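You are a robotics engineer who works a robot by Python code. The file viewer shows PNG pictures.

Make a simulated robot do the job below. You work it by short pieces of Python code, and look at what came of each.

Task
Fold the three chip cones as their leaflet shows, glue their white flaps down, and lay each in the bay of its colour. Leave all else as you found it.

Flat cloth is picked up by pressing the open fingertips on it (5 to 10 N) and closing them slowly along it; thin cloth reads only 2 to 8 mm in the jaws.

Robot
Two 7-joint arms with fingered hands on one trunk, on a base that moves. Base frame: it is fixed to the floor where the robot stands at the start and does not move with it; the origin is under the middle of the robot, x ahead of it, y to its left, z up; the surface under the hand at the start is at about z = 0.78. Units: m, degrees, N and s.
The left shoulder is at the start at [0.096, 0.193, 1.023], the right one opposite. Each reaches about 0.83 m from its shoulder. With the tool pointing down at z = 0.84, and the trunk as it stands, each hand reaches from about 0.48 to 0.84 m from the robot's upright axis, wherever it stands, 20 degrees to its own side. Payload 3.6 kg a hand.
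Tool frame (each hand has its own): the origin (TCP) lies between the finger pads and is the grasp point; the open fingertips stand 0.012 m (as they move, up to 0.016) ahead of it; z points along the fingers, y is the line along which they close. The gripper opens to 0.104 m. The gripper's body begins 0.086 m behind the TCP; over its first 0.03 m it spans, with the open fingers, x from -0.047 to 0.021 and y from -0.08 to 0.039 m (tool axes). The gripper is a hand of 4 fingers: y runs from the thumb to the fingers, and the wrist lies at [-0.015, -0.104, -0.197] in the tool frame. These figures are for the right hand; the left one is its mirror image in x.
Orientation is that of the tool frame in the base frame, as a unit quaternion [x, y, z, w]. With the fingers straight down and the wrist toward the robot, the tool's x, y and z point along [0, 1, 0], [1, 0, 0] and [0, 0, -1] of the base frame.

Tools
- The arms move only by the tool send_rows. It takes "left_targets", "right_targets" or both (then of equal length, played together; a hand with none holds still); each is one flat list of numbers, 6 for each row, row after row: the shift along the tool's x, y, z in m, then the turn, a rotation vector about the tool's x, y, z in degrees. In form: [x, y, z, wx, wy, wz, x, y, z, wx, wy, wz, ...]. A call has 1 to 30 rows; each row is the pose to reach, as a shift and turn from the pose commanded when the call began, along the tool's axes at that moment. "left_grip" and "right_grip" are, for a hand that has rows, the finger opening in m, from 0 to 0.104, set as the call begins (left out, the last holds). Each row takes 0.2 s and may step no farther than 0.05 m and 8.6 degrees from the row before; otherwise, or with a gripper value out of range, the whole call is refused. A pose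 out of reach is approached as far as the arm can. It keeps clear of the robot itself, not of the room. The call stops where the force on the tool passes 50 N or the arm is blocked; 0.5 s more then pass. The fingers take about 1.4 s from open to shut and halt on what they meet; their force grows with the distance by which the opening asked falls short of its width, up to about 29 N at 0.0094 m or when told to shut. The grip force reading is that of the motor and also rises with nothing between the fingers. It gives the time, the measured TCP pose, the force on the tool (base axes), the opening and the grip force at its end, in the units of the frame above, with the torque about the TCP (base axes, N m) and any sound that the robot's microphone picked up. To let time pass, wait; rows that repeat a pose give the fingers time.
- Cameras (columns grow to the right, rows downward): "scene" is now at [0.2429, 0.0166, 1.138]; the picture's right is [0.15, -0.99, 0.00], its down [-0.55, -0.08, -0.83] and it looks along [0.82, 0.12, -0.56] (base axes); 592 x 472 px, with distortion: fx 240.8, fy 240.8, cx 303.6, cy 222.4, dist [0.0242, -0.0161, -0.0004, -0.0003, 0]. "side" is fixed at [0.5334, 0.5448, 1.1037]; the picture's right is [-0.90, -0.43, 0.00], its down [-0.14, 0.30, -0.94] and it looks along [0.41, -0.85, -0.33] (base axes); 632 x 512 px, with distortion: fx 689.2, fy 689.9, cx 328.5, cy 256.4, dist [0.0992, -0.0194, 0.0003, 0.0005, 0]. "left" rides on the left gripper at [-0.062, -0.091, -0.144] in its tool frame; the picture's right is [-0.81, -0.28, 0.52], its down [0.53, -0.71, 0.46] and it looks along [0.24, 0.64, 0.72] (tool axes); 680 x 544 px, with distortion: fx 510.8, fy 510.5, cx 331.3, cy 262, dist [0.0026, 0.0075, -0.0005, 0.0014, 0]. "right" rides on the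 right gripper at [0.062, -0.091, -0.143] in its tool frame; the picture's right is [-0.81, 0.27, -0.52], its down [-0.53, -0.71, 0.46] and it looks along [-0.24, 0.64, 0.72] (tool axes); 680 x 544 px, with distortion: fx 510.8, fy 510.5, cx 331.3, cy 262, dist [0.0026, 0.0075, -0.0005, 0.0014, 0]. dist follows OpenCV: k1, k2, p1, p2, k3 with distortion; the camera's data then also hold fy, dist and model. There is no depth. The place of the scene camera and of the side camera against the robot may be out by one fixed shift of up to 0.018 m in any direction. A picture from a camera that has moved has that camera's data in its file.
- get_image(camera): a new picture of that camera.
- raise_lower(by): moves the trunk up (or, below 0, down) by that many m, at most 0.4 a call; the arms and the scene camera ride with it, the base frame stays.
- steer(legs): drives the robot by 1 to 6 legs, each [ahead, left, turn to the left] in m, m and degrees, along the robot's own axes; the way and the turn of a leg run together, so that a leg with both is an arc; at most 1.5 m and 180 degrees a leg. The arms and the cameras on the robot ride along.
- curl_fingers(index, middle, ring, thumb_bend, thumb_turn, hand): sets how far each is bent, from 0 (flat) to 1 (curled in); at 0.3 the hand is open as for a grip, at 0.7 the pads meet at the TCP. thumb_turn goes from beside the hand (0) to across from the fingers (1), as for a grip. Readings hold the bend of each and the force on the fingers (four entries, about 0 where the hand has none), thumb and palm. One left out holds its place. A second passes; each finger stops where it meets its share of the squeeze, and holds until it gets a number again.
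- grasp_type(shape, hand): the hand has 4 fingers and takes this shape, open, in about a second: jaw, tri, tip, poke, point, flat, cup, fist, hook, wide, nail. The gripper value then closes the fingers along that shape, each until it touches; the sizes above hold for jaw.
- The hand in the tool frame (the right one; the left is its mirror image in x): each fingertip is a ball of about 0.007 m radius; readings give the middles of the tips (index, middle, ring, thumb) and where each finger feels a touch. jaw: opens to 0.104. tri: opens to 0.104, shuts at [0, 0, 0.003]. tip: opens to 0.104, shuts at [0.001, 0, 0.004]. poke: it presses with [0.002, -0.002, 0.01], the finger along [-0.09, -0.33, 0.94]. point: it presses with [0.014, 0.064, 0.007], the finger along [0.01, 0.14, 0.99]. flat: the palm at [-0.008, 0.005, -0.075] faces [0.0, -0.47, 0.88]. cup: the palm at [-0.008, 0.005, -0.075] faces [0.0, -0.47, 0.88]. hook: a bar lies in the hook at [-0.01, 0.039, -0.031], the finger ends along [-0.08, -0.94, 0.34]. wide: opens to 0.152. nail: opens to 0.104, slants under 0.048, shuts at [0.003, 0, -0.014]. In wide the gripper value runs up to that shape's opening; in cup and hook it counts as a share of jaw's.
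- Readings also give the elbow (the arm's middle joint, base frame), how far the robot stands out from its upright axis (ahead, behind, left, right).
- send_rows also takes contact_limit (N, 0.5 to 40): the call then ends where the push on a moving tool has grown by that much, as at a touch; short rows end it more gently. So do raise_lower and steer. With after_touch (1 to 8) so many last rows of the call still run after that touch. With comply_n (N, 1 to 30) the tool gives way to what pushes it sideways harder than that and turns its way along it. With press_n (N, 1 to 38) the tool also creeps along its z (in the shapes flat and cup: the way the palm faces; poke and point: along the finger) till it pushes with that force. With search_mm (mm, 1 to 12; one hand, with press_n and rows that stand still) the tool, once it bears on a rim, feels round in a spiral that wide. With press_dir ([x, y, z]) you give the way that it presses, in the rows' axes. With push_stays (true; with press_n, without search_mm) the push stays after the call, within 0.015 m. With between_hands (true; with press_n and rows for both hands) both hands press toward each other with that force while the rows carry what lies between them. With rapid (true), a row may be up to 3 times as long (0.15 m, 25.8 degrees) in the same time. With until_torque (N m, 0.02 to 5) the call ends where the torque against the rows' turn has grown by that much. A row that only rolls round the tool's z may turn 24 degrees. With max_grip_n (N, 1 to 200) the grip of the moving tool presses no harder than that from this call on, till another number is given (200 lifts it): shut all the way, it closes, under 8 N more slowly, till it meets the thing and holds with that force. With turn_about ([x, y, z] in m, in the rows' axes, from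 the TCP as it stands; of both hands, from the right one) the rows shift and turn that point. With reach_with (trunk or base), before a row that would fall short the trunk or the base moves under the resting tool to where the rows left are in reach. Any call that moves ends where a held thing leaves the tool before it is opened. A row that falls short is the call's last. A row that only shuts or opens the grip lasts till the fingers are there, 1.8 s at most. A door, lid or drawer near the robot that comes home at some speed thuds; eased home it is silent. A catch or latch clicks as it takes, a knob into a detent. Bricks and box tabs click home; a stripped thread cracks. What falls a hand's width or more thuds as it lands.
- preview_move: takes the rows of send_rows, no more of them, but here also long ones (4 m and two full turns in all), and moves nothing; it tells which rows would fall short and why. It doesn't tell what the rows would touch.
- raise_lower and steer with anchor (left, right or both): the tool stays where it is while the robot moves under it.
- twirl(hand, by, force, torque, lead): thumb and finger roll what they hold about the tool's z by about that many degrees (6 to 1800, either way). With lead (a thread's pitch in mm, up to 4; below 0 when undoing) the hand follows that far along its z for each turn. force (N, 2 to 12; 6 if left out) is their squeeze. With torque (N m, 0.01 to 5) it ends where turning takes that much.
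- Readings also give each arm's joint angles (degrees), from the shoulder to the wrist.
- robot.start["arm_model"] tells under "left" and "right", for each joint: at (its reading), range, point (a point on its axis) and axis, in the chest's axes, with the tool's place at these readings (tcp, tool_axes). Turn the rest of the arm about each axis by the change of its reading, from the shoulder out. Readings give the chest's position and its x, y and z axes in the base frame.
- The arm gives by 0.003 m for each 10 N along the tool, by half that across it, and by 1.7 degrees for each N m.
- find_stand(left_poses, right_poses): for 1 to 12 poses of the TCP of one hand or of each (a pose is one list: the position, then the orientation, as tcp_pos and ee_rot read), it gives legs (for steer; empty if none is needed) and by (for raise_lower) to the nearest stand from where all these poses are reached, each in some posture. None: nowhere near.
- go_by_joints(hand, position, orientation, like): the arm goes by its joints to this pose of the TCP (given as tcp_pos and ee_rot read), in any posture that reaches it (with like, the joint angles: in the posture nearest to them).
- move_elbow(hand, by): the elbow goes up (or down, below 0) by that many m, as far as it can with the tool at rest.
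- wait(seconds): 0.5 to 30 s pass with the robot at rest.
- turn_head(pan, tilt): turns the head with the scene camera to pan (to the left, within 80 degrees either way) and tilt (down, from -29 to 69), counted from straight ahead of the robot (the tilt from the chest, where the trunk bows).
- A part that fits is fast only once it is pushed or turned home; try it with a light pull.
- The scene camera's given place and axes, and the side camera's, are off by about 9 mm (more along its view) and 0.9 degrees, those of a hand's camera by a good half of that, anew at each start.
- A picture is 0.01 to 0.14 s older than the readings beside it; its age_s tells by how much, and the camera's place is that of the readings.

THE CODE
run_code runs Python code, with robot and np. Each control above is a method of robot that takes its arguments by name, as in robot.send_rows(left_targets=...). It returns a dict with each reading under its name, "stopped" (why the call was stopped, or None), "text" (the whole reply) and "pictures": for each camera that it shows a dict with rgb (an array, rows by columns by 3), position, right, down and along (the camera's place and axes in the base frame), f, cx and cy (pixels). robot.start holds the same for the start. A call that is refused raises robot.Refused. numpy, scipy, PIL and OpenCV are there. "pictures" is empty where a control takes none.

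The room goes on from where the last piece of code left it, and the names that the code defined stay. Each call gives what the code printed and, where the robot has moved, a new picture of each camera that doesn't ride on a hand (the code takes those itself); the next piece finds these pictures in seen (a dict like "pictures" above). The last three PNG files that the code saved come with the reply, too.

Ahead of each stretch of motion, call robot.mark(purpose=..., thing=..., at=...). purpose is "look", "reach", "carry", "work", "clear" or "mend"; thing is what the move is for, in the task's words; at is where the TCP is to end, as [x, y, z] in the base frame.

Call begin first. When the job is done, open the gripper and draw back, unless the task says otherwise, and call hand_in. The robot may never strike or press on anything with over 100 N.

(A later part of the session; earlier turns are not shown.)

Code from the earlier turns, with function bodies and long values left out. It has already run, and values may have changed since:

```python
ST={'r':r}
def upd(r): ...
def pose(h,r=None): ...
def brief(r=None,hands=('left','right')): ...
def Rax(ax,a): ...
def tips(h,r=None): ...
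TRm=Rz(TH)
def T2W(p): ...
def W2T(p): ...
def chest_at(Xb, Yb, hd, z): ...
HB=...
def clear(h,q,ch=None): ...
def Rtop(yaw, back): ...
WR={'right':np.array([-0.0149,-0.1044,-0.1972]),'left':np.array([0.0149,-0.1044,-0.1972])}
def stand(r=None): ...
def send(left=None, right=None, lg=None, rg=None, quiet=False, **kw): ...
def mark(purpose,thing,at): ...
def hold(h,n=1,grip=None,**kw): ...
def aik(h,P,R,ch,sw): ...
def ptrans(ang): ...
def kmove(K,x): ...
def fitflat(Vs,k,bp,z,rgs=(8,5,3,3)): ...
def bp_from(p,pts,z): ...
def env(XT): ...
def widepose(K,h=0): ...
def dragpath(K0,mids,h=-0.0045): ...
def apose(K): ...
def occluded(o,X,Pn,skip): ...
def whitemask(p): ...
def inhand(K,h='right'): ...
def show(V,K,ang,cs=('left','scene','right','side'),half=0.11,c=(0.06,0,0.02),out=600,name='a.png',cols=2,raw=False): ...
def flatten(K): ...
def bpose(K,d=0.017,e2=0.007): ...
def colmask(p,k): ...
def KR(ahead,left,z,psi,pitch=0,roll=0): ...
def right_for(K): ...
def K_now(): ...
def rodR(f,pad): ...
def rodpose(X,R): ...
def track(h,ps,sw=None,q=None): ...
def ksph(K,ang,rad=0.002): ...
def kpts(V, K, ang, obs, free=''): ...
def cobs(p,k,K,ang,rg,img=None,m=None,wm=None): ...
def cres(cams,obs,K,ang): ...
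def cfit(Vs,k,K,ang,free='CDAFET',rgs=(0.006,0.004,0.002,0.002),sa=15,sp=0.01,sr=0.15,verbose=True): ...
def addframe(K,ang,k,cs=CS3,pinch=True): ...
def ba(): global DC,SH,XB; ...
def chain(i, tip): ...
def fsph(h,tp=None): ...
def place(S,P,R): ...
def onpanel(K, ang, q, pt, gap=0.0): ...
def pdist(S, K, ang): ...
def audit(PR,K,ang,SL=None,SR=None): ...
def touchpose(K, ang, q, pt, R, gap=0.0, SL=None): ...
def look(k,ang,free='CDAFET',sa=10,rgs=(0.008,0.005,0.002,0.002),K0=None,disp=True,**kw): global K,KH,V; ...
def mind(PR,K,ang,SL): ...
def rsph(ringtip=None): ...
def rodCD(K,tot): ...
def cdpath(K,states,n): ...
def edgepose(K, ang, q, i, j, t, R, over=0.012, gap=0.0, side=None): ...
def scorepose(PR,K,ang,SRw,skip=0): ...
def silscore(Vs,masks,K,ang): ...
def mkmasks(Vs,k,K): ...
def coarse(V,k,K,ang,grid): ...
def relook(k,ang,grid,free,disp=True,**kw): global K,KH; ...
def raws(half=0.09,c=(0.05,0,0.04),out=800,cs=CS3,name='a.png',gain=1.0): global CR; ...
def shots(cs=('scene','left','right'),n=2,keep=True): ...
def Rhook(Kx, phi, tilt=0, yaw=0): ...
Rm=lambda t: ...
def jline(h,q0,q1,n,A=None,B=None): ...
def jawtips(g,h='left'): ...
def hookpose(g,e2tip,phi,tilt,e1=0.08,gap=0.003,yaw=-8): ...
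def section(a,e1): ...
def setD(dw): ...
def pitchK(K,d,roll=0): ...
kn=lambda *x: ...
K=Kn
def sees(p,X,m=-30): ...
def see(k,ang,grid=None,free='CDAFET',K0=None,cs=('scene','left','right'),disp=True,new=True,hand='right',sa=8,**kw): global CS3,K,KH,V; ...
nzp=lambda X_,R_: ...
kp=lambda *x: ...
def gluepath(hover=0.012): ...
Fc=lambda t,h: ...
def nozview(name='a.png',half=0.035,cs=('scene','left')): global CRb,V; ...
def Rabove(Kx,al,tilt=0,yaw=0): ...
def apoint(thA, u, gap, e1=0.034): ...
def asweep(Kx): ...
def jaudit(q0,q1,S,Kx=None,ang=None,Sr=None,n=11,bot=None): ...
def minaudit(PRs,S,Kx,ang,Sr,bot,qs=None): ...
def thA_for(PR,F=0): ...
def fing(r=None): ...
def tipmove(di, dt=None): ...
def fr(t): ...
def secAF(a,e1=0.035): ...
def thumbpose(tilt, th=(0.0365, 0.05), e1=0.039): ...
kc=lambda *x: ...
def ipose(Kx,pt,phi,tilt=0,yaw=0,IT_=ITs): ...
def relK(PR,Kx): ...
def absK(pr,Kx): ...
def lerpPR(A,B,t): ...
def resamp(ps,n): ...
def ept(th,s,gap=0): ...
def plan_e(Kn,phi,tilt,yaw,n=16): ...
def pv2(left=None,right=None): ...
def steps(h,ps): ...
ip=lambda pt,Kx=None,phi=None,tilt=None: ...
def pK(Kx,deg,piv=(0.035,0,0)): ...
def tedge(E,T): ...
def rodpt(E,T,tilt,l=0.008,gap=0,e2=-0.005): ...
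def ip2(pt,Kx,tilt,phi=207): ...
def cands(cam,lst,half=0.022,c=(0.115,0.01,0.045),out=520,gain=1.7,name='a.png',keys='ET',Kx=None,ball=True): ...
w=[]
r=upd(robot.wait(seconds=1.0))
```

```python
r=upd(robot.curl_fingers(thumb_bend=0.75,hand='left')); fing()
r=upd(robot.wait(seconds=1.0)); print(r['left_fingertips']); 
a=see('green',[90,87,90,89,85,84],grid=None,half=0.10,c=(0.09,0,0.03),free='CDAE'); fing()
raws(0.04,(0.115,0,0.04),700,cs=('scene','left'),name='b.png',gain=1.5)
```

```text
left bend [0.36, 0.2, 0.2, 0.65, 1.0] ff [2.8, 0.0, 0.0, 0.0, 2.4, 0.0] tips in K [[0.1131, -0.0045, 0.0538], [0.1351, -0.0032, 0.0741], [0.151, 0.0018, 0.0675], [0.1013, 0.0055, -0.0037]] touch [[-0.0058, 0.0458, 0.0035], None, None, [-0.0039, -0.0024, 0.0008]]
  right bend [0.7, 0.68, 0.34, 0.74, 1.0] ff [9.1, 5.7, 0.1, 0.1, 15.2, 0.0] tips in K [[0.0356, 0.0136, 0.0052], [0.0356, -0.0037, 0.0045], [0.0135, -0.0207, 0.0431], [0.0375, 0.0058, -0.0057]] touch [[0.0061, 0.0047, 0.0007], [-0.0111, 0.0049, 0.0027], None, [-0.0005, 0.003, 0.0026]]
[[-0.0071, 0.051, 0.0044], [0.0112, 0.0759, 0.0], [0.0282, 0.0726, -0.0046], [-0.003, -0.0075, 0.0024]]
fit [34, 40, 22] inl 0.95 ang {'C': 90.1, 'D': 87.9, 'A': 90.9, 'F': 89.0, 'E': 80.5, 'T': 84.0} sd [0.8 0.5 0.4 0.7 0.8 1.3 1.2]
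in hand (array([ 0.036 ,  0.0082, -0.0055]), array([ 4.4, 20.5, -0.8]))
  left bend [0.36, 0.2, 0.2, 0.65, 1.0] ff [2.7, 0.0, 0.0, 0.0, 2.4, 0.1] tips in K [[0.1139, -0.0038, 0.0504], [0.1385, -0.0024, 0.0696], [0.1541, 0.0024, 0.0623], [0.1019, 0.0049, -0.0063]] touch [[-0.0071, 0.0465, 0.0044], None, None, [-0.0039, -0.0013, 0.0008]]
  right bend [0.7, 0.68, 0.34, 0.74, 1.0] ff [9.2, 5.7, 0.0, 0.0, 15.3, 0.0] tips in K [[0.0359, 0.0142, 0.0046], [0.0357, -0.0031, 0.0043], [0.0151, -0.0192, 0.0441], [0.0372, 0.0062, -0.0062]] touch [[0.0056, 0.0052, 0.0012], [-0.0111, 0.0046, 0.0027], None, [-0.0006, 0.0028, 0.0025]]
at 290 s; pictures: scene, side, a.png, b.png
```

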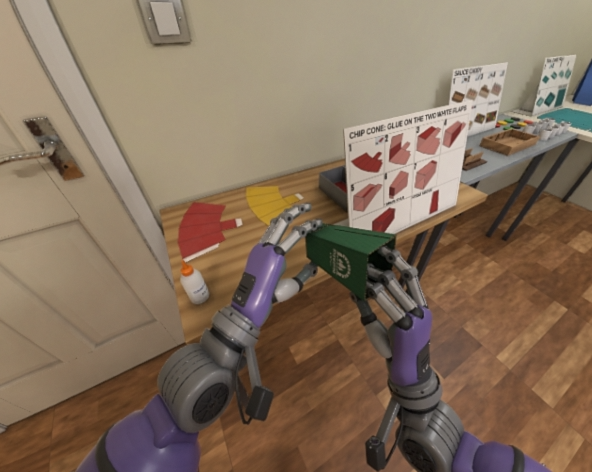

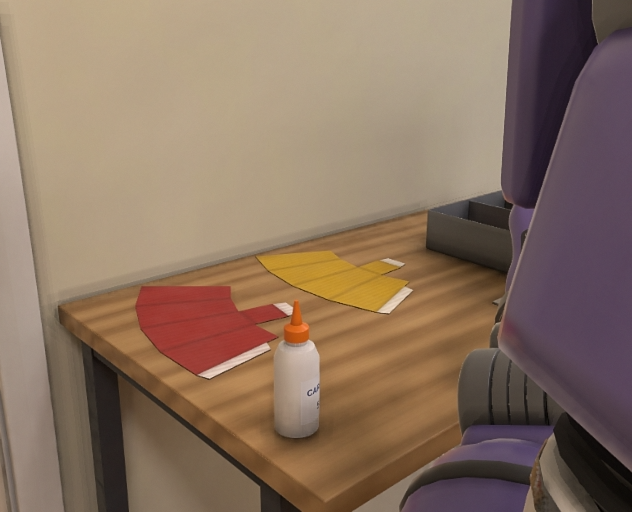

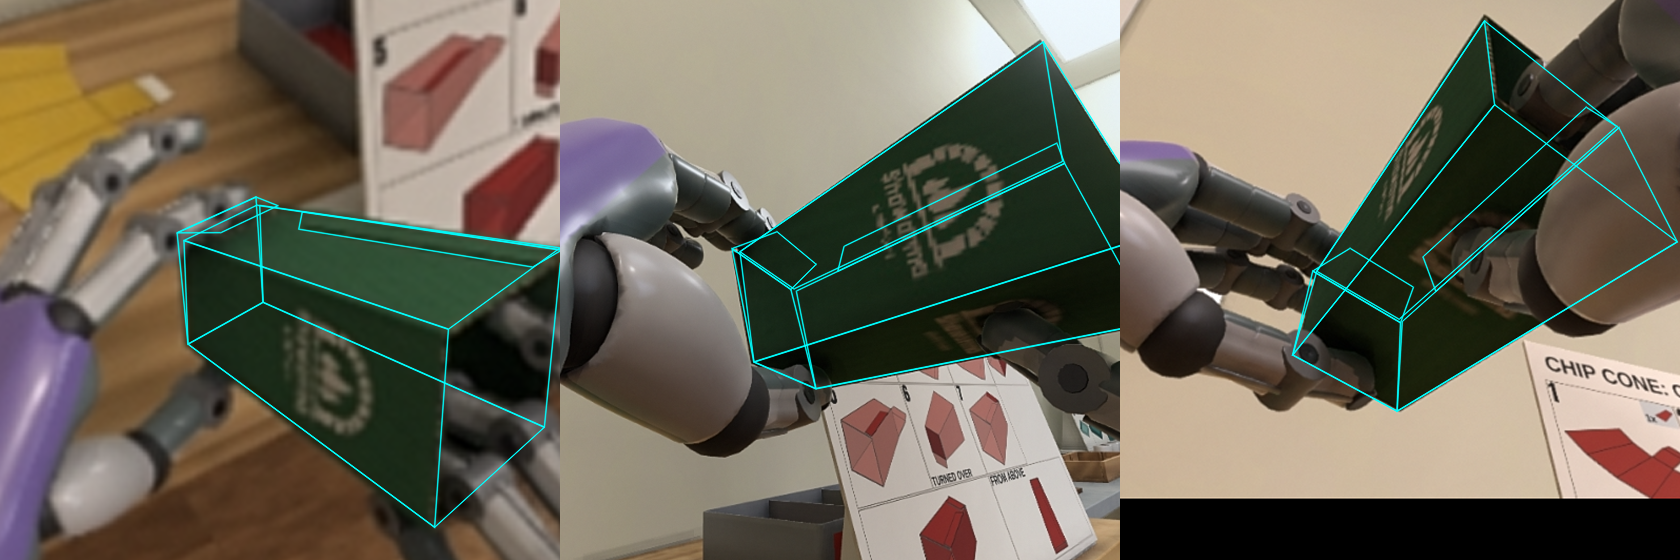

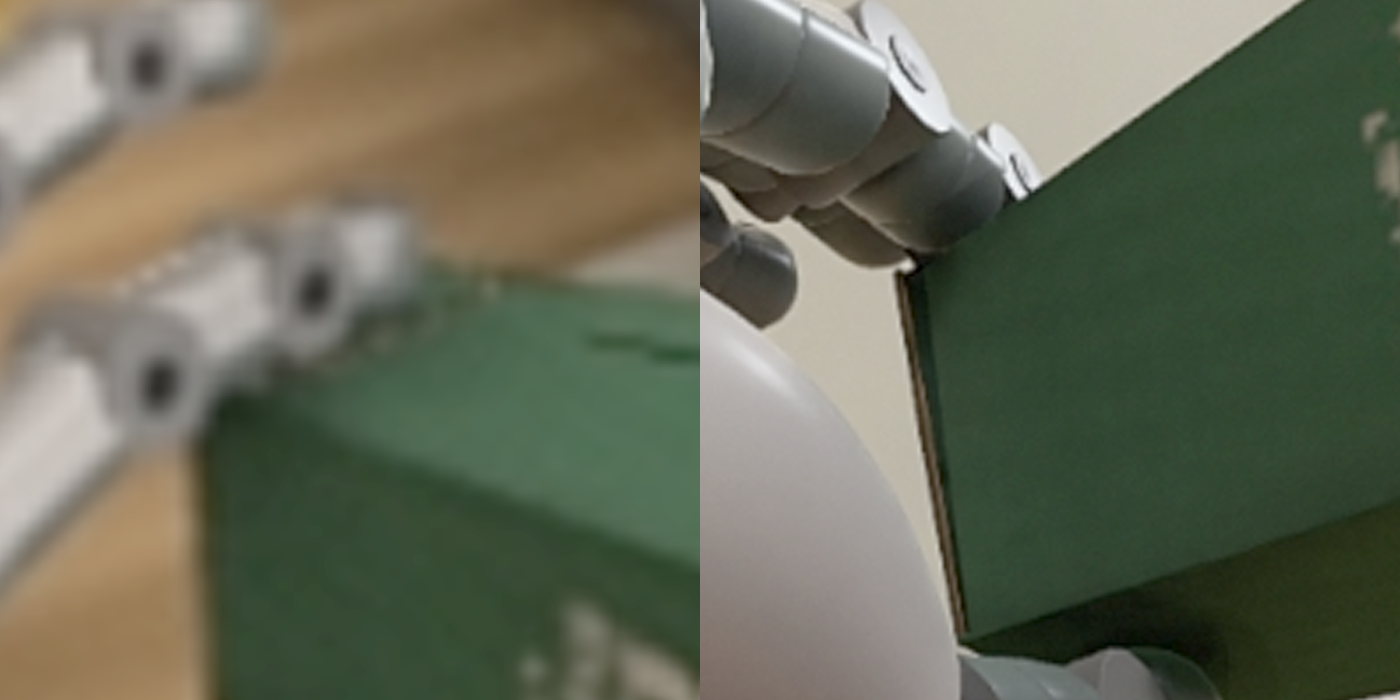

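```python
def turn_about_pt(h,c,axis,deg,shift=(0,0,0)):
    P,R=pose(h); M=Rax(axis,deg); return c+M@(P-c)+np.array(shift),M@R
PR=turn_about_pt('left',tips('left')[3],K[1][:,1],-3.3)
mark('work','green chip cone end flap',PR[0])
send(left=[lerpPR(pose('left'),PR,0.5),PR])
a=see('green',[90,87,90,89,84,84],grid=None,half=0.10,c=(0.09,0,0.03),free='CDAE'); fing()
raws(0.04,(0.115,0,0.04),700,cs=('scene','left'),name='b.png',gain=1.5)
```

```text
t 290.9 stopped: None
  left p [0.5641, -0.0186, 0.9533] q [0.796, 0.078, -0.164, 0.578] F [1.7, -0.2, 0.3] open 0.0449 gf 2.0 ff [2.2, 0.1, 0.0, 0.0, 2.1, 0.0] J [25.5, 16.8, -21.8, 124.7, 29.9, -4.3, 6.7] elb [0.5528, 0.4746, 0.8261]
  > left joints allow a turn about the tool's z of: [170.0, -20.0]
fit [35, 43, 26] inl 0.92 ang {'C': 90.3, 'D': 86.6, 'A': 77.2, 'F': 89.0, 'E': 84.8, 'T': 84.0} sd [0.7 0.4 0.3 0.6 0.7 1.4 1.1]
in hand (array([ 0.038 ,  0.0068, -0.0054]), array([ 3.4, 19.2, -0.6]))
  left bend [0.36, 0.2, 0.2, 0.65, 1.0] ff [2.2, 0.1, 0.0, 0.0, 2.1, 0.0] tips in K [[0.1145, -0.003, 0.0491], [0.1384, -0.001, 0.069], [0.1541, 0.004, 0.0621], [0.1052, 0.0054, -0.0084]] touch [[-0.0072, 0.0468, 0.0051], None, None, [-0.0047, -0.0022, 0.0009]]
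  right bend [0.7, 0.68, 0.34, 0.74, 1.0] ff [9.3, 5.7, 0.1, 0.0, 15.0, 0.0] tips in K [[0.038, 0.013, 0.0047], [0.038, -0.0044, 0.0045], [0.0186, -0.0205, 0.0449], [0.0392, 0.0049, -0.0061]] touch [[0.0068, 0.0046, 0.002], [-0.0112, 0.0051, 0.0032], None, [-0.0012, 0.0034, 0.002]]
at 291 s; pictures: scene, side, a.png, b.png
```

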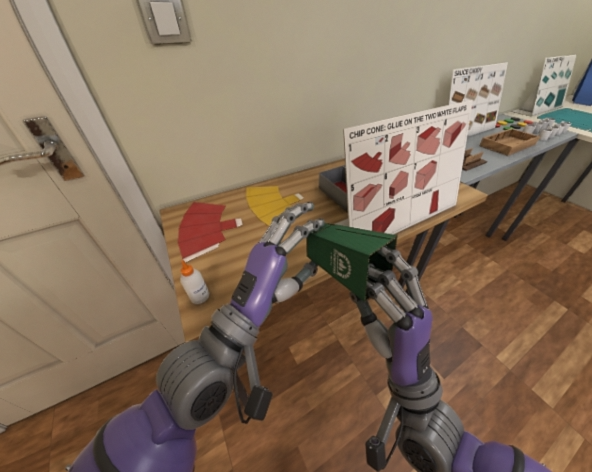

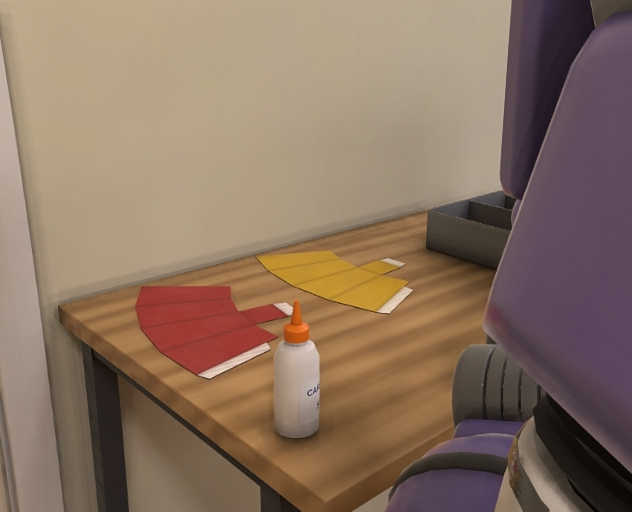

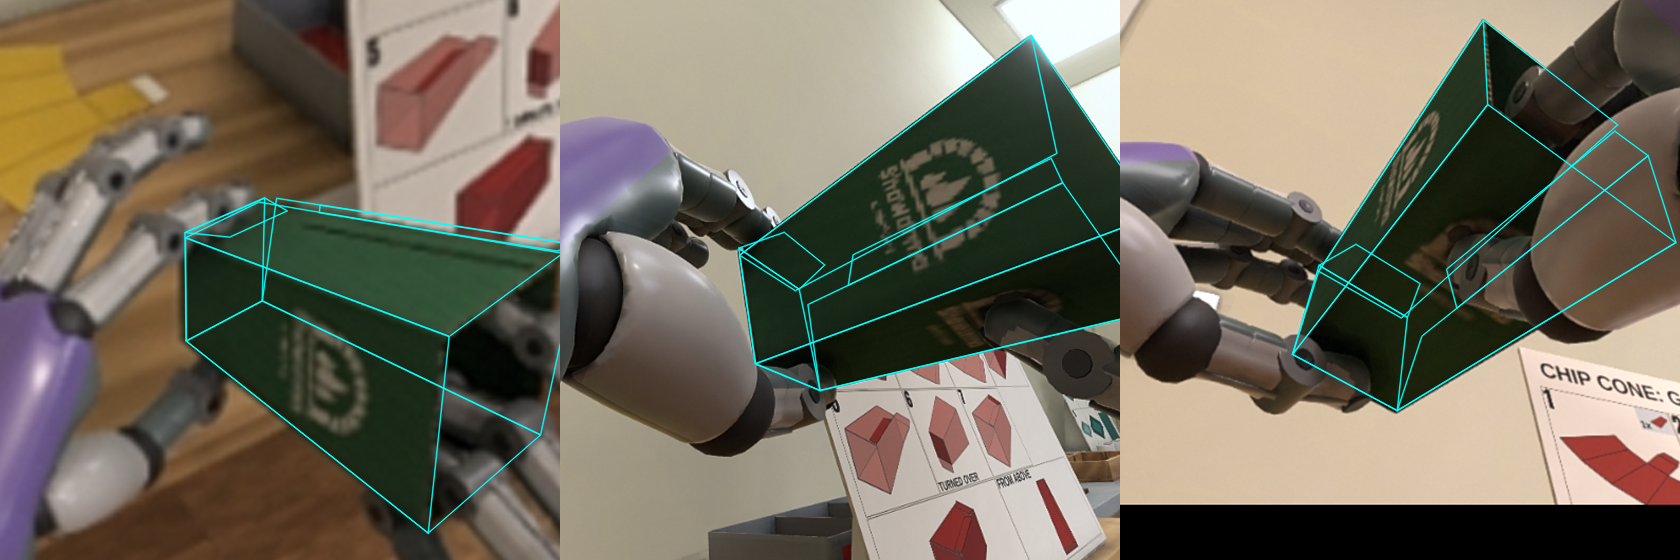

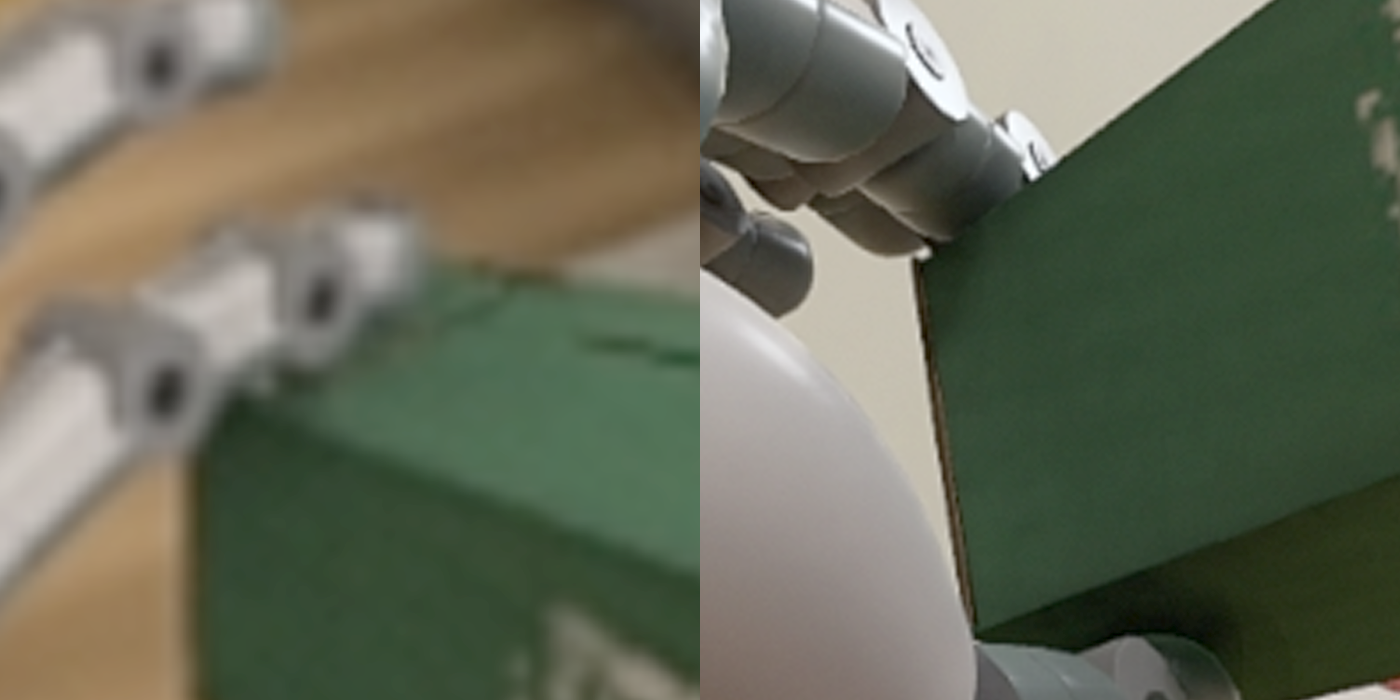

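```python
hold('left',1,max_grip_n=10)
r=upd(robot.curl_fingers(index=0.42,thumb_bend=0.72,hand='left')); fing()
a=see('green',[90,87,90,89,84,84],grid=None,half=0.10,c=(0.09,0,0.03),free='CDE'); fing()
raws(0.04,(0.115,0,0.04),700,cs=('scene','left'),name='b.png',gain=1.5)
```

```text
t 291.6 stopped: None
  left p [0.5638, -0.0184, 0.9531] q [0.796, 0.077, -0.164, 0.578] F [0.8, -0.9, -0.1] open 0.0438 gf 3.4 ff [3.2, 0.1, 0.0, 0.0, 3.6, 0.0] J [25.5, 16.8, -21.9, 124.7, 29.9, -4.3, 6.7] elb [0.5523, 0.474, 0.8258]
  > left joints allow a turn about the tool's z of: [170.0, -20.0]
  left bend [0.37, 0.2, 0.2, 0.71, 1.0] ff [3.5, 0.1, 0.0, 0.0, 2.7, 0.0] tips in K [[0.1144, -0.0025, 0.0479], [0.1383, -0.0009, 0.0689], [0.154, 0.0042, 0.0621], [0.1049, 0.004, -0.0086]] touch [[-0.0064, 0.0453, 0.0047], None, None, [-0.0033, -0.0017, 0.0018]]
  right bend [0.7, 0.68, 0.34, 0.74, 1.0] ff [8.6, 6.2, 0.0, 0.0, 15.4, 0.0] tips in K [[0.0378, 0.0129, 0.0045], [0.0378, -0.0045, 0.0043], [0.0184, -0.0206, 0.0446], [0.039, 0.0048, -0.0063]] touch [[0.0062, 0.005, 0.001], [-0.0109, 0.006, 0.003], None, [-0.0004, 0.0027, 0.0021]]
fit [29, 39, 23] inl 0.95 ang {'C': 90.2, 'D': 86.6, 'A': 90.0, 'F': 89.0, 'E': 84.7, 'T': 84.0} sd [0.7 0.4 0.4 0.7 0.8 1.1]
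in hand (array([ 0.038 ,  0.0072, -0.0053]), array([ 2.9, 19.6, -2.2]))
  left bend [0.37, 0.2, 0.2, 0.71, 1.0] ff [3.5, 0.1, 0.0, 0.0, 2.7, 0.0] tips in K [[0.1144, -0.0025, 0.0484], [0.1381, -0.0012, 0.0697], [0.1539, 0.0041, 0.063], [0.1052, 0.0051, -0.0079]] touch [[-0.0064, 0.0453, 0.0047], None, None, [-0.0033, -0.0017, 0.0018]]
  right bend [0.7, 0.68, 0.34, 0.74, 1.0] ff [8.6, 6.2, 0.0, 0.0, 15.4, 0.0] tips in K [[0.0379, 0.0131, 0.0049], [0.0381, -0.0042, 0.0043], [0.0186, -0.0214, 0.0442], [0.0392, 0.0053, -0.0061]] touch [[0.0062, 0.005, 0.001], [-0.0109, 0.006, 0.003], None, [-0.0004, 0.0027, 0.0021]]
at 293 s; pictures: scene, side, a.png, b.png
```

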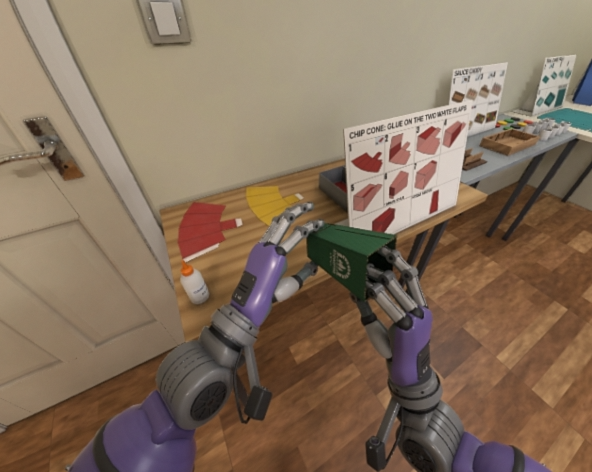

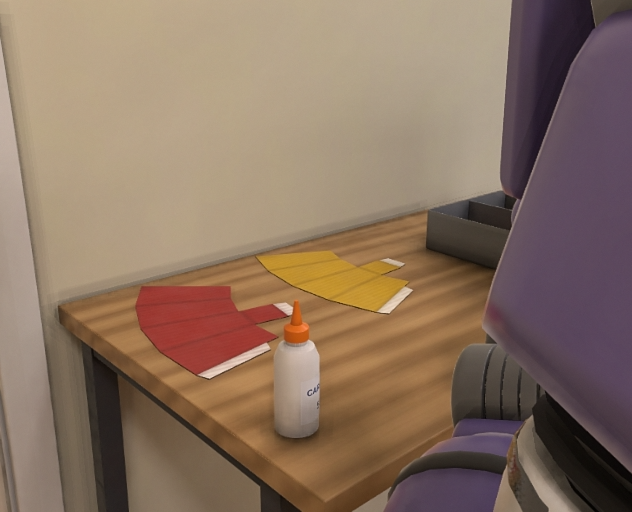

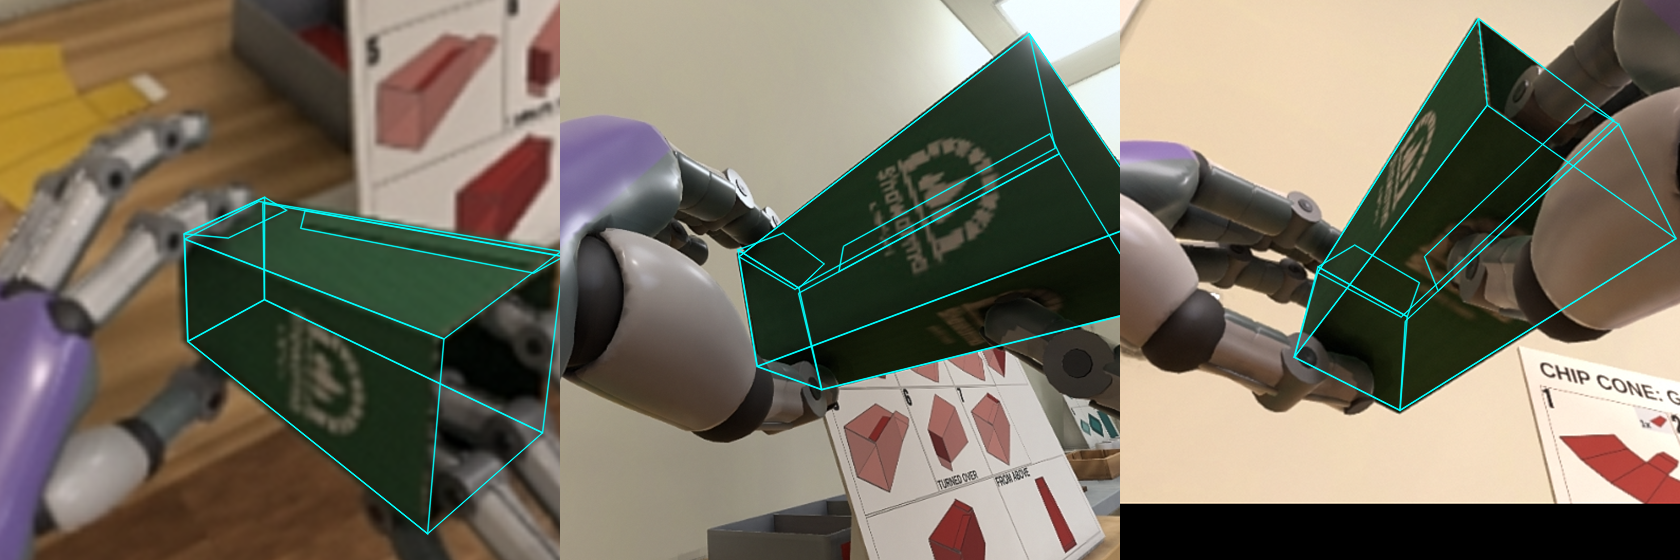

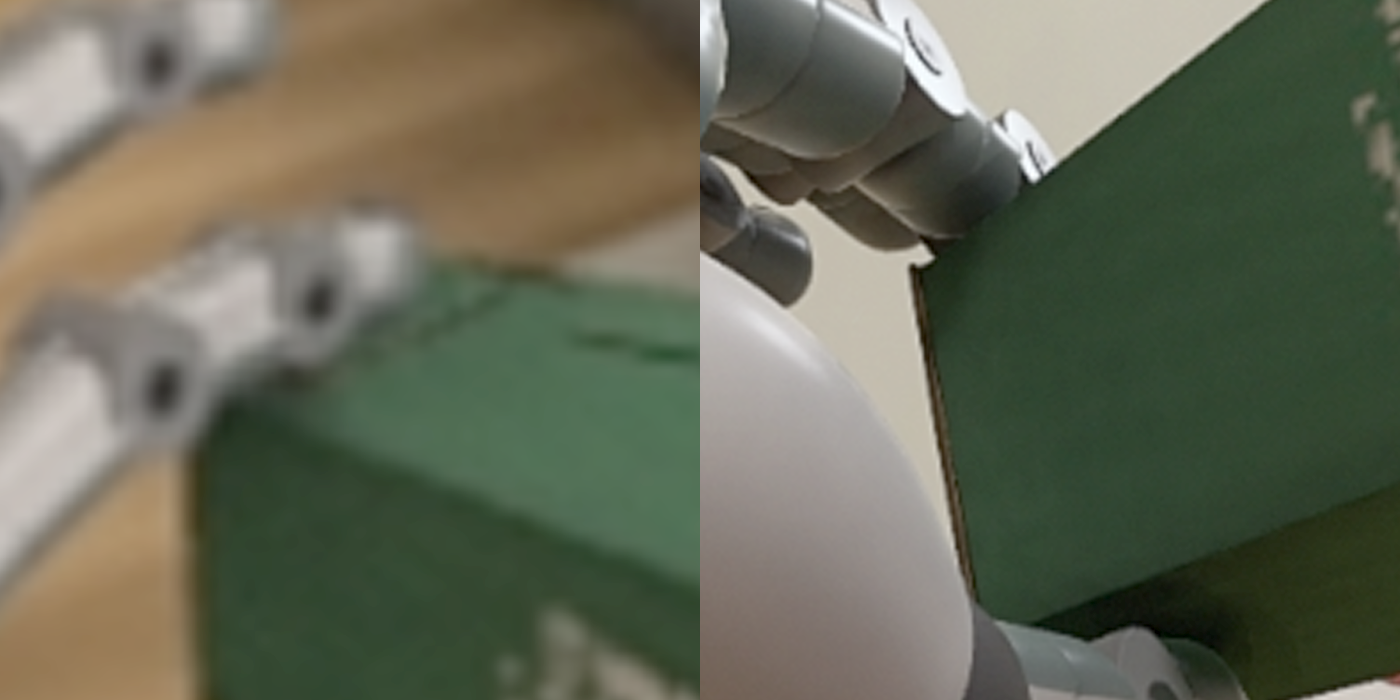

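```python
mark('work','green chip cone end flap',pose('left')[0])
r=upd(robot.wait(seconds=20)); fing(); r=upd(robot.wait(seconds=18))
a=see('green',[90,87,90,89,84,84],grid=None,half=0.10,c=(0.09,0,0.03),free='CDE'); fing()
raws(0.04,(0.115,0,0.04),700,cs=('scene','left'),name='b.png',gain=1.5)
```

```text
left bend [0.37, 0.2, 0.2, 0.71, 1.0] ff [3.4, 0.0, 0.1, 0.0, 2.7, 0.0] tips in K [[0.1144, -0.0026, 0.0483], [0.1381, -0.0012, 0.0696], [0.1539, 0.0041, 0.0629], [0.1052, 0.0051, -0.008]] touch [[-0.007, 0.0455, 0.0041], None, None, [-0.0038, -0.0021, 0.0015]]
  right bend [0.7, 0.68, 0.34, 0.74, 1.0] ff [8.7, 6.3, 0.0, 0.0, 15.4, 0.1] tips in K [[0.0379, 0.0131, 0.005], [0.0381, -0.0042, 0.0044], [0.0185, -0.0214, 0.0443], [0.0392, 0.0053, -0.006]] touch [[0.0064, 0.005, 0.0007], [-0.0109, 0.0048, 0.0036], None, [-0.0005, 0.0027, 0.0023]]
fit [32, 39, 24] inl 0.93 ang {'C': 90.3, 'D': 86.5, 'A': 90.0, 'F': 89.0, 'E': 84.6, 'T': 84.0} sd [0.8 0.5 0.4 0.7 0.8 1.1]
in hand (array([ 0.038 ,  0.0072, -0.0052]), array([ 2.8, 19.8, -2.1]))
  left bend [0.37, 0.2, 0.2, 0.71, 1.0] ff [3.5, 0.0, 0.0, 0.0, 2.9, 0.0] tips in K [[0.1143, -0.0025, 0.0485], [0.1379, -0.0011, 0.0698], [0.1537, 0.0043, 0.0632], [0.1052, 0.0051, -0.0079]] touch [[-0.0075, 0.0441, 0.0045], None, None, [-0.0045, -0.0017, 0.0019]]
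  right bend [0.7, 0.68, 0.34, 0.74, 1.0] ff [8.6, 6.3, 0.0, 0.0, 15.5, 0.0] tips in K [[0.0378, 0.0131, 0.0049], [0.038, -0.0043, 0.0044], [0.0184, -0.0214, 0.0442], [0.0392, 0.0053, -0.006]] touch [[0.0057, 0.0052, 0.0008], [-0.0104, 0.0045, 0.0031], None, [-0.0018, 0.0036, 0.0015]]
at 331 s; pictures: scene, side, a.png, b.png
```

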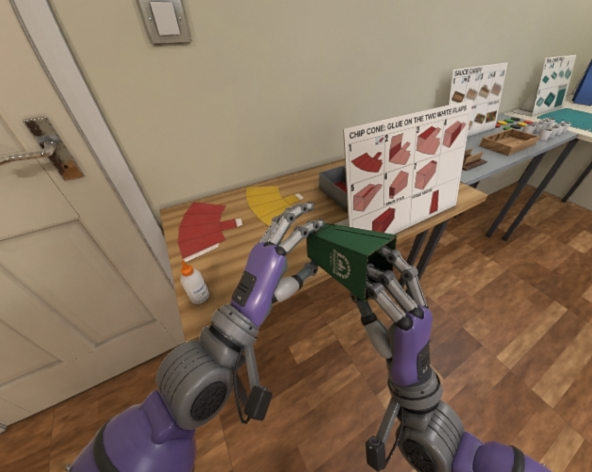

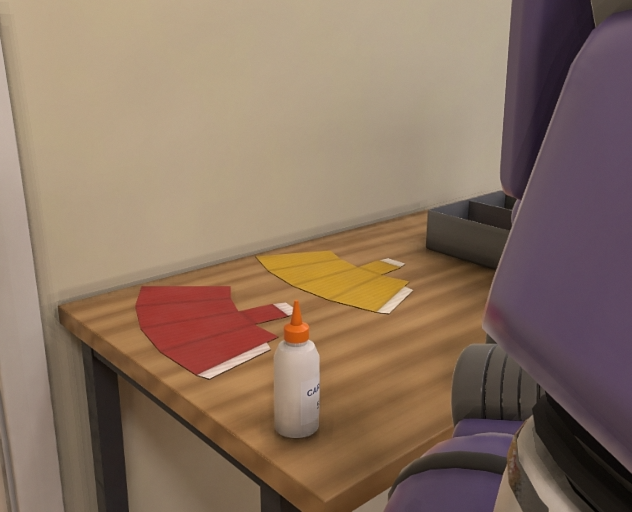

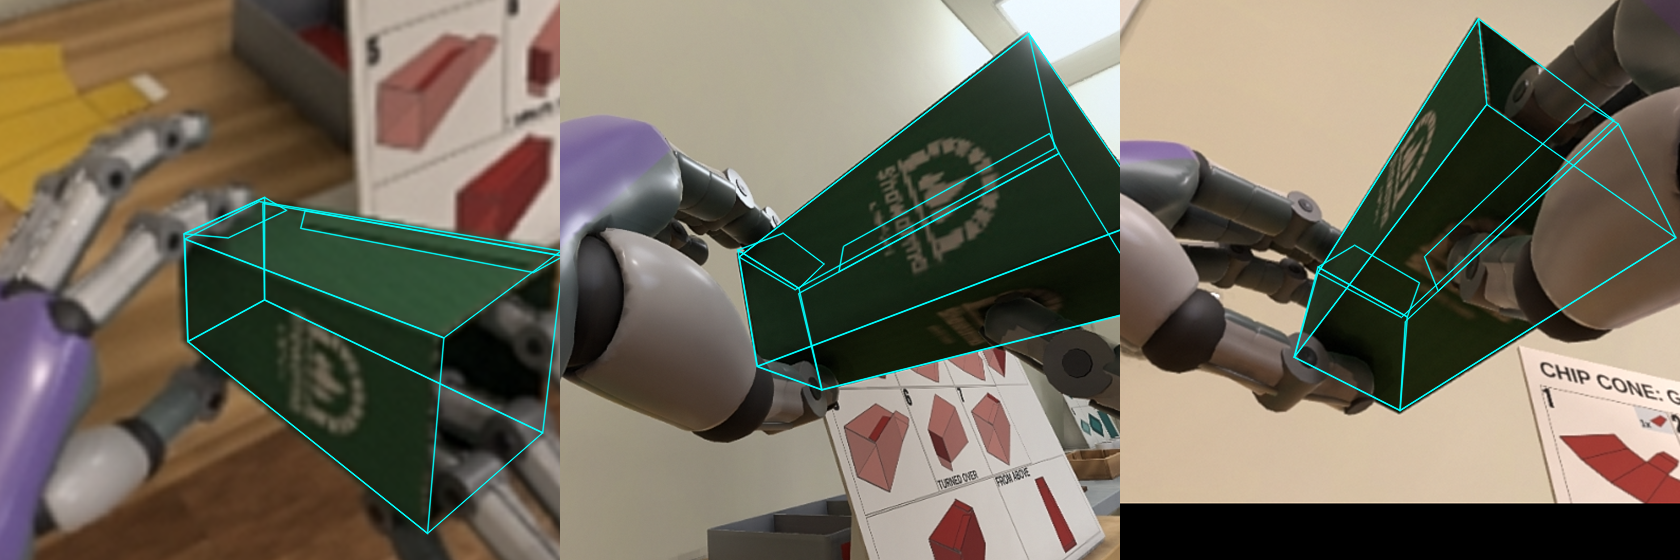

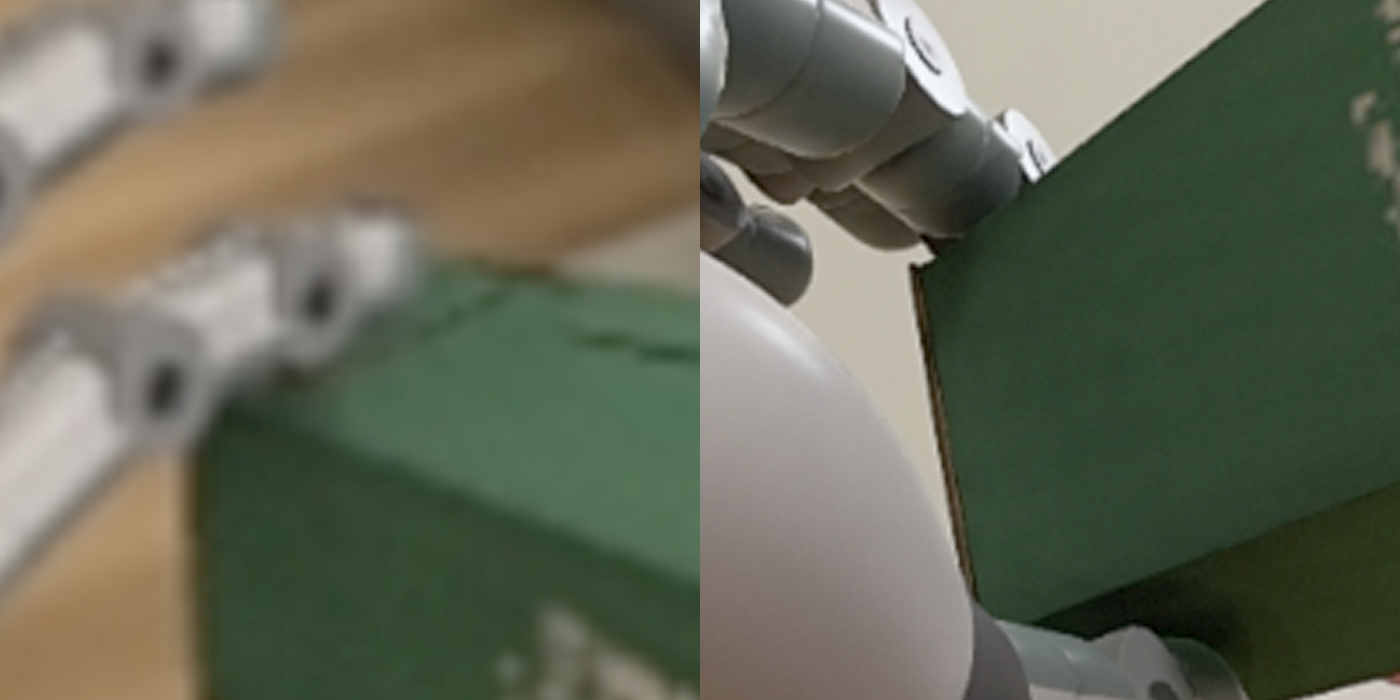

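```python
print(stand(), HB, WR)
```

```text
[ -0.4746   0.0371 -35.    ] [[-0.012 -0.045 -0.125  0.04 ]
 [-0.012 -0.01  -0.105  0.034]
 [-0.025  0.015 -0.088  0.022]
 [ 0.003  0.018 -0.088  0.02 ]
 [ 0.003 -0.05  -0.07   0.018]
 [ 0.066 -0.104 -0.158  0.024]
 [ 0.03  -0.09  -0.15   0.015]
 [-0.015 -0.071 -0.153  0.042]] {'right': array([-0.0149, -0.1044, -0.1972]), 'left': array([ 0.0149, -0.1044, -0.1972])}
at 331 s; pictures: none, as the robot has not moved
```

```python
import linecache
for g in (0.048,0.056,0.062):
    S,tg=fsph('left',jawtips(g))
    for zr in (-0.005,-0.010,-0.018,-0.025):
        dz=np.maximum(zr-S[:,2],0); ok=dz<S[:,3]; rr=np.sqrt(np.maximum(S[:,3]**2-dz**2,0))
        print(g,zr,(S[ok,1]-rr[ok]).min().round(4),(S[ok,1]+rr[ok]).max().round(4),end=' | ')
    print()
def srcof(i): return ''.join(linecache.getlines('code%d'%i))
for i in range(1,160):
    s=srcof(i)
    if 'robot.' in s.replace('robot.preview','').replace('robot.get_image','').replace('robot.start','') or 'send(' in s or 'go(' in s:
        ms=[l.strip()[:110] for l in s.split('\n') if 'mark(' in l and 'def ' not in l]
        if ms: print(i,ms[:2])
```

```text
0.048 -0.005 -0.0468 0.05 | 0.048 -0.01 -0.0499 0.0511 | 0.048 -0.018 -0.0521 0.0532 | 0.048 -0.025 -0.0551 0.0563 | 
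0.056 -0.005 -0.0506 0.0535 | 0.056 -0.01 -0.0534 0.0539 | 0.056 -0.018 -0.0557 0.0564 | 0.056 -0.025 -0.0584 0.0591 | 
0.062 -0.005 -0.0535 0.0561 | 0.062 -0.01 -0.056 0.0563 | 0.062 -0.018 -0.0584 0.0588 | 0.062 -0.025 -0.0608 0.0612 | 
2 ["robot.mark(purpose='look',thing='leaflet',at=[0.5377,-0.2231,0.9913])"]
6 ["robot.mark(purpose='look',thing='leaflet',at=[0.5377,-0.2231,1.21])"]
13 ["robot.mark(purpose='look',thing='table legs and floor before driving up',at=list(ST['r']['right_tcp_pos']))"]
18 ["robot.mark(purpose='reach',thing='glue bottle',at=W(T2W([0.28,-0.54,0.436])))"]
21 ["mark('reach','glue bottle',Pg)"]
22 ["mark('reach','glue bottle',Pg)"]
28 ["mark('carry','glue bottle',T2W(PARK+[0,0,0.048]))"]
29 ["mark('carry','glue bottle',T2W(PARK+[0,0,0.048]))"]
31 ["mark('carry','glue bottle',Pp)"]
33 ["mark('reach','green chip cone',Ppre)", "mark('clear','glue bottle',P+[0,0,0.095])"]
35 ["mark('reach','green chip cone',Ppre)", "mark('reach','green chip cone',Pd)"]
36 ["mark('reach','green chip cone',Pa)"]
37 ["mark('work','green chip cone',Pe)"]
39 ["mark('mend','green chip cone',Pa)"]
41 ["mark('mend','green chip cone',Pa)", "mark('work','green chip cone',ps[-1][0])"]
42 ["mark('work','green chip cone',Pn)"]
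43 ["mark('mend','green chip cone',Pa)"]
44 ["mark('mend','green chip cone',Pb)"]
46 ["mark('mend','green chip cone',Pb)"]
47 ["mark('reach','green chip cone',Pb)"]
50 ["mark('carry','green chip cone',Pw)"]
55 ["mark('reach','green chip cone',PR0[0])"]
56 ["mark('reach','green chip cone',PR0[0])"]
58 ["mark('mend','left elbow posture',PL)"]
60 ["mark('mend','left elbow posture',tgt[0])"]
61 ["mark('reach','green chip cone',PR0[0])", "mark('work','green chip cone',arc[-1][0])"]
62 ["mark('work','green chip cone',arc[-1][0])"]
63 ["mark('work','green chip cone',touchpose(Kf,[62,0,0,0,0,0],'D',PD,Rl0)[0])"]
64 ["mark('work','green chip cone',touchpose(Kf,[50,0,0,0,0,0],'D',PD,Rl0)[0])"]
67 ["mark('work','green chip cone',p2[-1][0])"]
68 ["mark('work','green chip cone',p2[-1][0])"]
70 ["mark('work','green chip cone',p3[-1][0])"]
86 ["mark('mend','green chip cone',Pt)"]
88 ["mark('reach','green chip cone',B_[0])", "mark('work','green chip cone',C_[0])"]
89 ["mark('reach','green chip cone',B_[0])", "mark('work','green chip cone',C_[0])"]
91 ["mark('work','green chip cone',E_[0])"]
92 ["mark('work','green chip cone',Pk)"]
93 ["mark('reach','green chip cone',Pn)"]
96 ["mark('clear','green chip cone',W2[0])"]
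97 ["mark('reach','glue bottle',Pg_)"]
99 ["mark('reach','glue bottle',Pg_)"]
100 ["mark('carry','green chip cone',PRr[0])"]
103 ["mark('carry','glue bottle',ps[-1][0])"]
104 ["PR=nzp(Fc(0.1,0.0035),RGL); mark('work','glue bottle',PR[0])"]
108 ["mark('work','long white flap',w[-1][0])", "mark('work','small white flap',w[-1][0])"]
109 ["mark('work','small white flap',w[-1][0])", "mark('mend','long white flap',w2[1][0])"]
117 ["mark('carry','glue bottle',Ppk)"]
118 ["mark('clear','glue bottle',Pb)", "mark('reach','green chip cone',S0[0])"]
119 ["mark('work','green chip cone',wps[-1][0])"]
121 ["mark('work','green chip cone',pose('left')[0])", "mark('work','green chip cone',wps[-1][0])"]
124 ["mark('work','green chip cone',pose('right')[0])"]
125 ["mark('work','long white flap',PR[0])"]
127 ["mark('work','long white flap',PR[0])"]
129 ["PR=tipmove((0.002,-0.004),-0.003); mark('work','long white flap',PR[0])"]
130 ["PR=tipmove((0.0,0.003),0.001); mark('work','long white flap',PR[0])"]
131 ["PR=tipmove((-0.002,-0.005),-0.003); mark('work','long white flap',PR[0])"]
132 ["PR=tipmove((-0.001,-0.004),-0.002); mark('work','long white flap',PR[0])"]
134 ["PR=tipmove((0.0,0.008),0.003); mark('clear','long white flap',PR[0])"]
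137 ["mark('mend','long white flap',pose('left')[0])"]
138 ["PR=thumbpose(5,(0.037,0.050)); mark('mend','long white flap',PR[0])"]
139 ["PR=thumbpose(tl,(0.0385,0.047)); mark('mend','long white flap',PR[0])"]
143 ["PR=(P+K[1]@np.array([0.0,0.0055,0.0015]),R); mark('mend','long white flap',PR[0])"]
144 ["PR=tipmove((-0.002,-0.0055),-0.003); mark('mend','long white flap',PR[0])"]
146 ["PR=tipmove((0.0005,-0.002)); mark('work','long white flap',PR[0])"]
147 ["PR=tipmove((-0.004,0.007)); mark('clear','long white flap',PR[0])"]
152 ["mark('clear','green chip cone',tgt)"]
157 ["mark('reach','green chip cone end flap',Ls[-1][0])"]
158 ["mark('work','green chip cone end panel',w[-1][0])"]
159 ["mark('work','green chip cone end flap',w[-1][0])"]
at 331 s; pictures: none, as the robot has not moved
```

```python
BAY={'red':-0.555,'yellow':-0.6555,'green':-0.756}
def baypose(k,z,yaw=-90,X=0.270): return T2W([X,BAY[k],z]),Rtop(yaw,0)
print(Rtop(-90,0).T@TRm)
res=[]
for X in (-0.27,-0.30):
  for Y in (-0.22,-0.27,-0.31,-0.36):
    for hd in (-35,-45,-55):
      for z in (1.14,1.2):
        ch=chest_at(X,Y,hd,z); row=[]
        for k in ('green','yellow','red'):
            best=(-1,0,0)
            for sw in (35,50,65,80):
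                sol=[[(q,mg) for q,mg in aik('left',*baypose(k,zz),ch,sw) if mg>2 and q[5]<0 and q[1]<90] for zz in (0.064,0.14)]
                if all(sol):
                    c=min(min(v for kk,v in clear('left',s_[0][0],ch).items() if kk in('leaf','wall','table')) for s_ in sol)
                    if c>best[0]: best=(c,sw,round(min(s_[0][1] for s_ in sol)))
            row.append(best)
        res.append((row[0][0],(X,Y,hd,z),row))
for r_ in sorted(res,key=lambda x:-x[0])[:14]: print(r_[1:])
```

```text
[[ 1.  0.  0.]
 [ 0. -1.  0.]
 [ 0.  0. -1.]]
((-0.27, -0.31, -55, 1.14), [(0.015, 80, 57), (0.079, 80, 53), (0.079, 50, 30)])
((-0.27, -0.36, -55, 1.2), [(0.012, 80, 62), (0.07, 80, 50), (0.079, 65, 37)])
((-0.27, -0.31, -55, 1.2), [(0.008, 80, 50), (0.079, 80, 59), (0.079, 50, 37)])
((-0.27, -0.36, -45, 1.14), [(0.006, 80, 53), (0.071, 80, 53), (0.079, 50, 30)])
((-0.27, -0.27, -55, 1.14), [(0.005, 80, 47), (0.079, 65, 46), (0.079, 50, 32)])
((-0.27, -0.36, -45, 1.2), [(0.001, 80, 48), (0.073, 80, 59), (0.079, 65, 43)])
((-0.27, -0.36, -55, 1.14), [(-0.0, 80, 56), (0.059, 80, 45), (0.079, 50, 29)])
((-0.27, -0.31, -45, 1.14), [(-0.004, 80, 41), (0.079, 65, 46), (0.079, 35, 21)])
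((-0.27, -0.27, -55, 1.2), [(-0.005, 80, 28), (0.077, 80, 62), (0.079, 50, 38)])
((-0.3, -0.36, -55, 1.2), [(-0.007, 80, 57), (0.062, 80, 57), (0.079, 80, 44)])
((-0.3, -0.31, -55, 1.2), [(-0.008, 80, 37), (0.061, 80, 61), (0.079, 65, 48)])
((-0.3, -0.36, -55, 1.14), [(-0.008, 80, 56), (0.056, 80, 52), (0.079, 65, 39)])
((-0.3, -0.31, -55, 1.14), [(-0.012, 80, 52), (0.076, 80, 56), (0.079, 50, 31)])
((-0.3, -0.36, -45, 1.2), [(-0.013, 80, 39), (0.053, 80, 61), (0.079, 80, 51)])
at 331 s; pictures: none, as the robot has not moved
```

```python
def baypose(k,z,yaw=-90,X=0.272,lean=15): return T2W([X,BAY[k],z]),Rtop(yaw,-lean)
print(W2T(T2W([0,0,0])+Rtop(-90,-15)@WR['left']))
res=[]
for X in (-0.27,):
  for Y in (-0.27,-0.31,-0.35,-0.39):
    for hd in (-45,-55,-65):
      for z in (1.14,1.2):
       for lean,yaw in ((12,-90),(20,-90),(12,-96)):
        ch=chest_at(X,Y,hd,z); row=[]
        for sw in (50,65,80,95):
            sol=[[(q,mg) for q,mg in aik('left',*baypose('green',zz,yaw,lean=lean),ch,sw) if mg>2 and q[5]<0 and q[1]<110] for zz in (0.064,0.14)]
            row.append(min(min(v for kk,v in clear('left',s_[0][0],ch).items() if kk in('leaf','wall','table')) for s_ in sol) if all(sol) else -1)
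        res.append((row[1]+row[2],(X,Y,hd,z,lean,yaw),row,sol[0][0][0].round() if sol[0] else None))
for r_ in sorted(res,key=lambda x:-x[0])[:14]: print(r_[1:])
```

```text
[0.0654 0.1044 0.1866]
((-0.27, -0.27, -65, 1.14, 12, -90), [-0.007, 0.001, 0.005, 0.011], array([109.,  43., -92.,  50., 118., -49., -27.]))
((-0.27, -0.35, -65, 1.2, 12, -90), [-0.022, -0.007, 0.008, 0.024], array([ 93.,  54., -86.,  63., 113., -42., -28.]))
((-0.27, -0.31, -65, 1.2, 12, -90), [-0.026, -0.01, 0.007, 0.022], array([ 96.,  45., -88.,  50., 118., -44., -32.]))
((-0.27, -0.35, -65, 1.2, 12, -96), [-0.025, -0.009, 0.005, 0.02], array([ 93.,  53., -85.,  58., 120., -46., -40.]))
((-0.27, -0.31, -55, 1.14, 12, -90), [-0.013, -0.005, -0.001, 0.005], array([110.,  34., -94.,  49., 118., -49., -28.]))
((-0.27, -0.31, -65, 1.14, 12, -90), [-0.014, -0.006, -0.002, 0.005], array([108.,  52., -91.,  63., 114., -47., -22.]))
((-0.27, -0.39, -55, 1.2, 12, -90), [-0.03, -0.015, 0.005, 0.021], array([ 97.,  45., -90.,  62., 115., -43., -30.]))
((-0.27, -0.35, -65, 1.2, 20, -90), [-0.027, -0.012, 0.002, 0.016], array([ 92.,  51., -85.,  52., 126., -49., -37.]))
((-0.27, -0.27, -65, 1.14, 12, -96), [-0.014, -0.008, -0.003, 0.002], array([109.,  41., -92.,  44., 124., -52., -38.]))
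((-0.27, -0.31, -65, 1.2, 12, -96), [-0.03, -0.014, 0.002, 0.016], array([ 96.,  43., -88.,  45., 125., -49., -44.]))
((-0.27, -0.35, -55, 1.14, 12, -90), [-0.017, -0.009, -0.005, 0.002], array([110.,  43., -93.,  62., 114., -47., -24.]))
((-0.27, -0.39, -55, 1.2, 12, -96), [-0.033, -0.017, 0.002, 0.018], array([ 97.,  44., -90.,  57., 121., -47., -41.]))
((-0.27, -0.31, -65, 1.14, 12, -96), [-0.017, -0.011, -0.006, 0.0], array([108.,  51., -91.,  59., 120., -50., -33.]))
((-0.27, -0.35, -55, 1.2, 12, -90), [-0.033, -0.017, 0.0, 0.017], array([ 98.,  36., -92.,  49., 119., -45., -34.]))
at 331 s; pictures: none, as the robot has not moved
```

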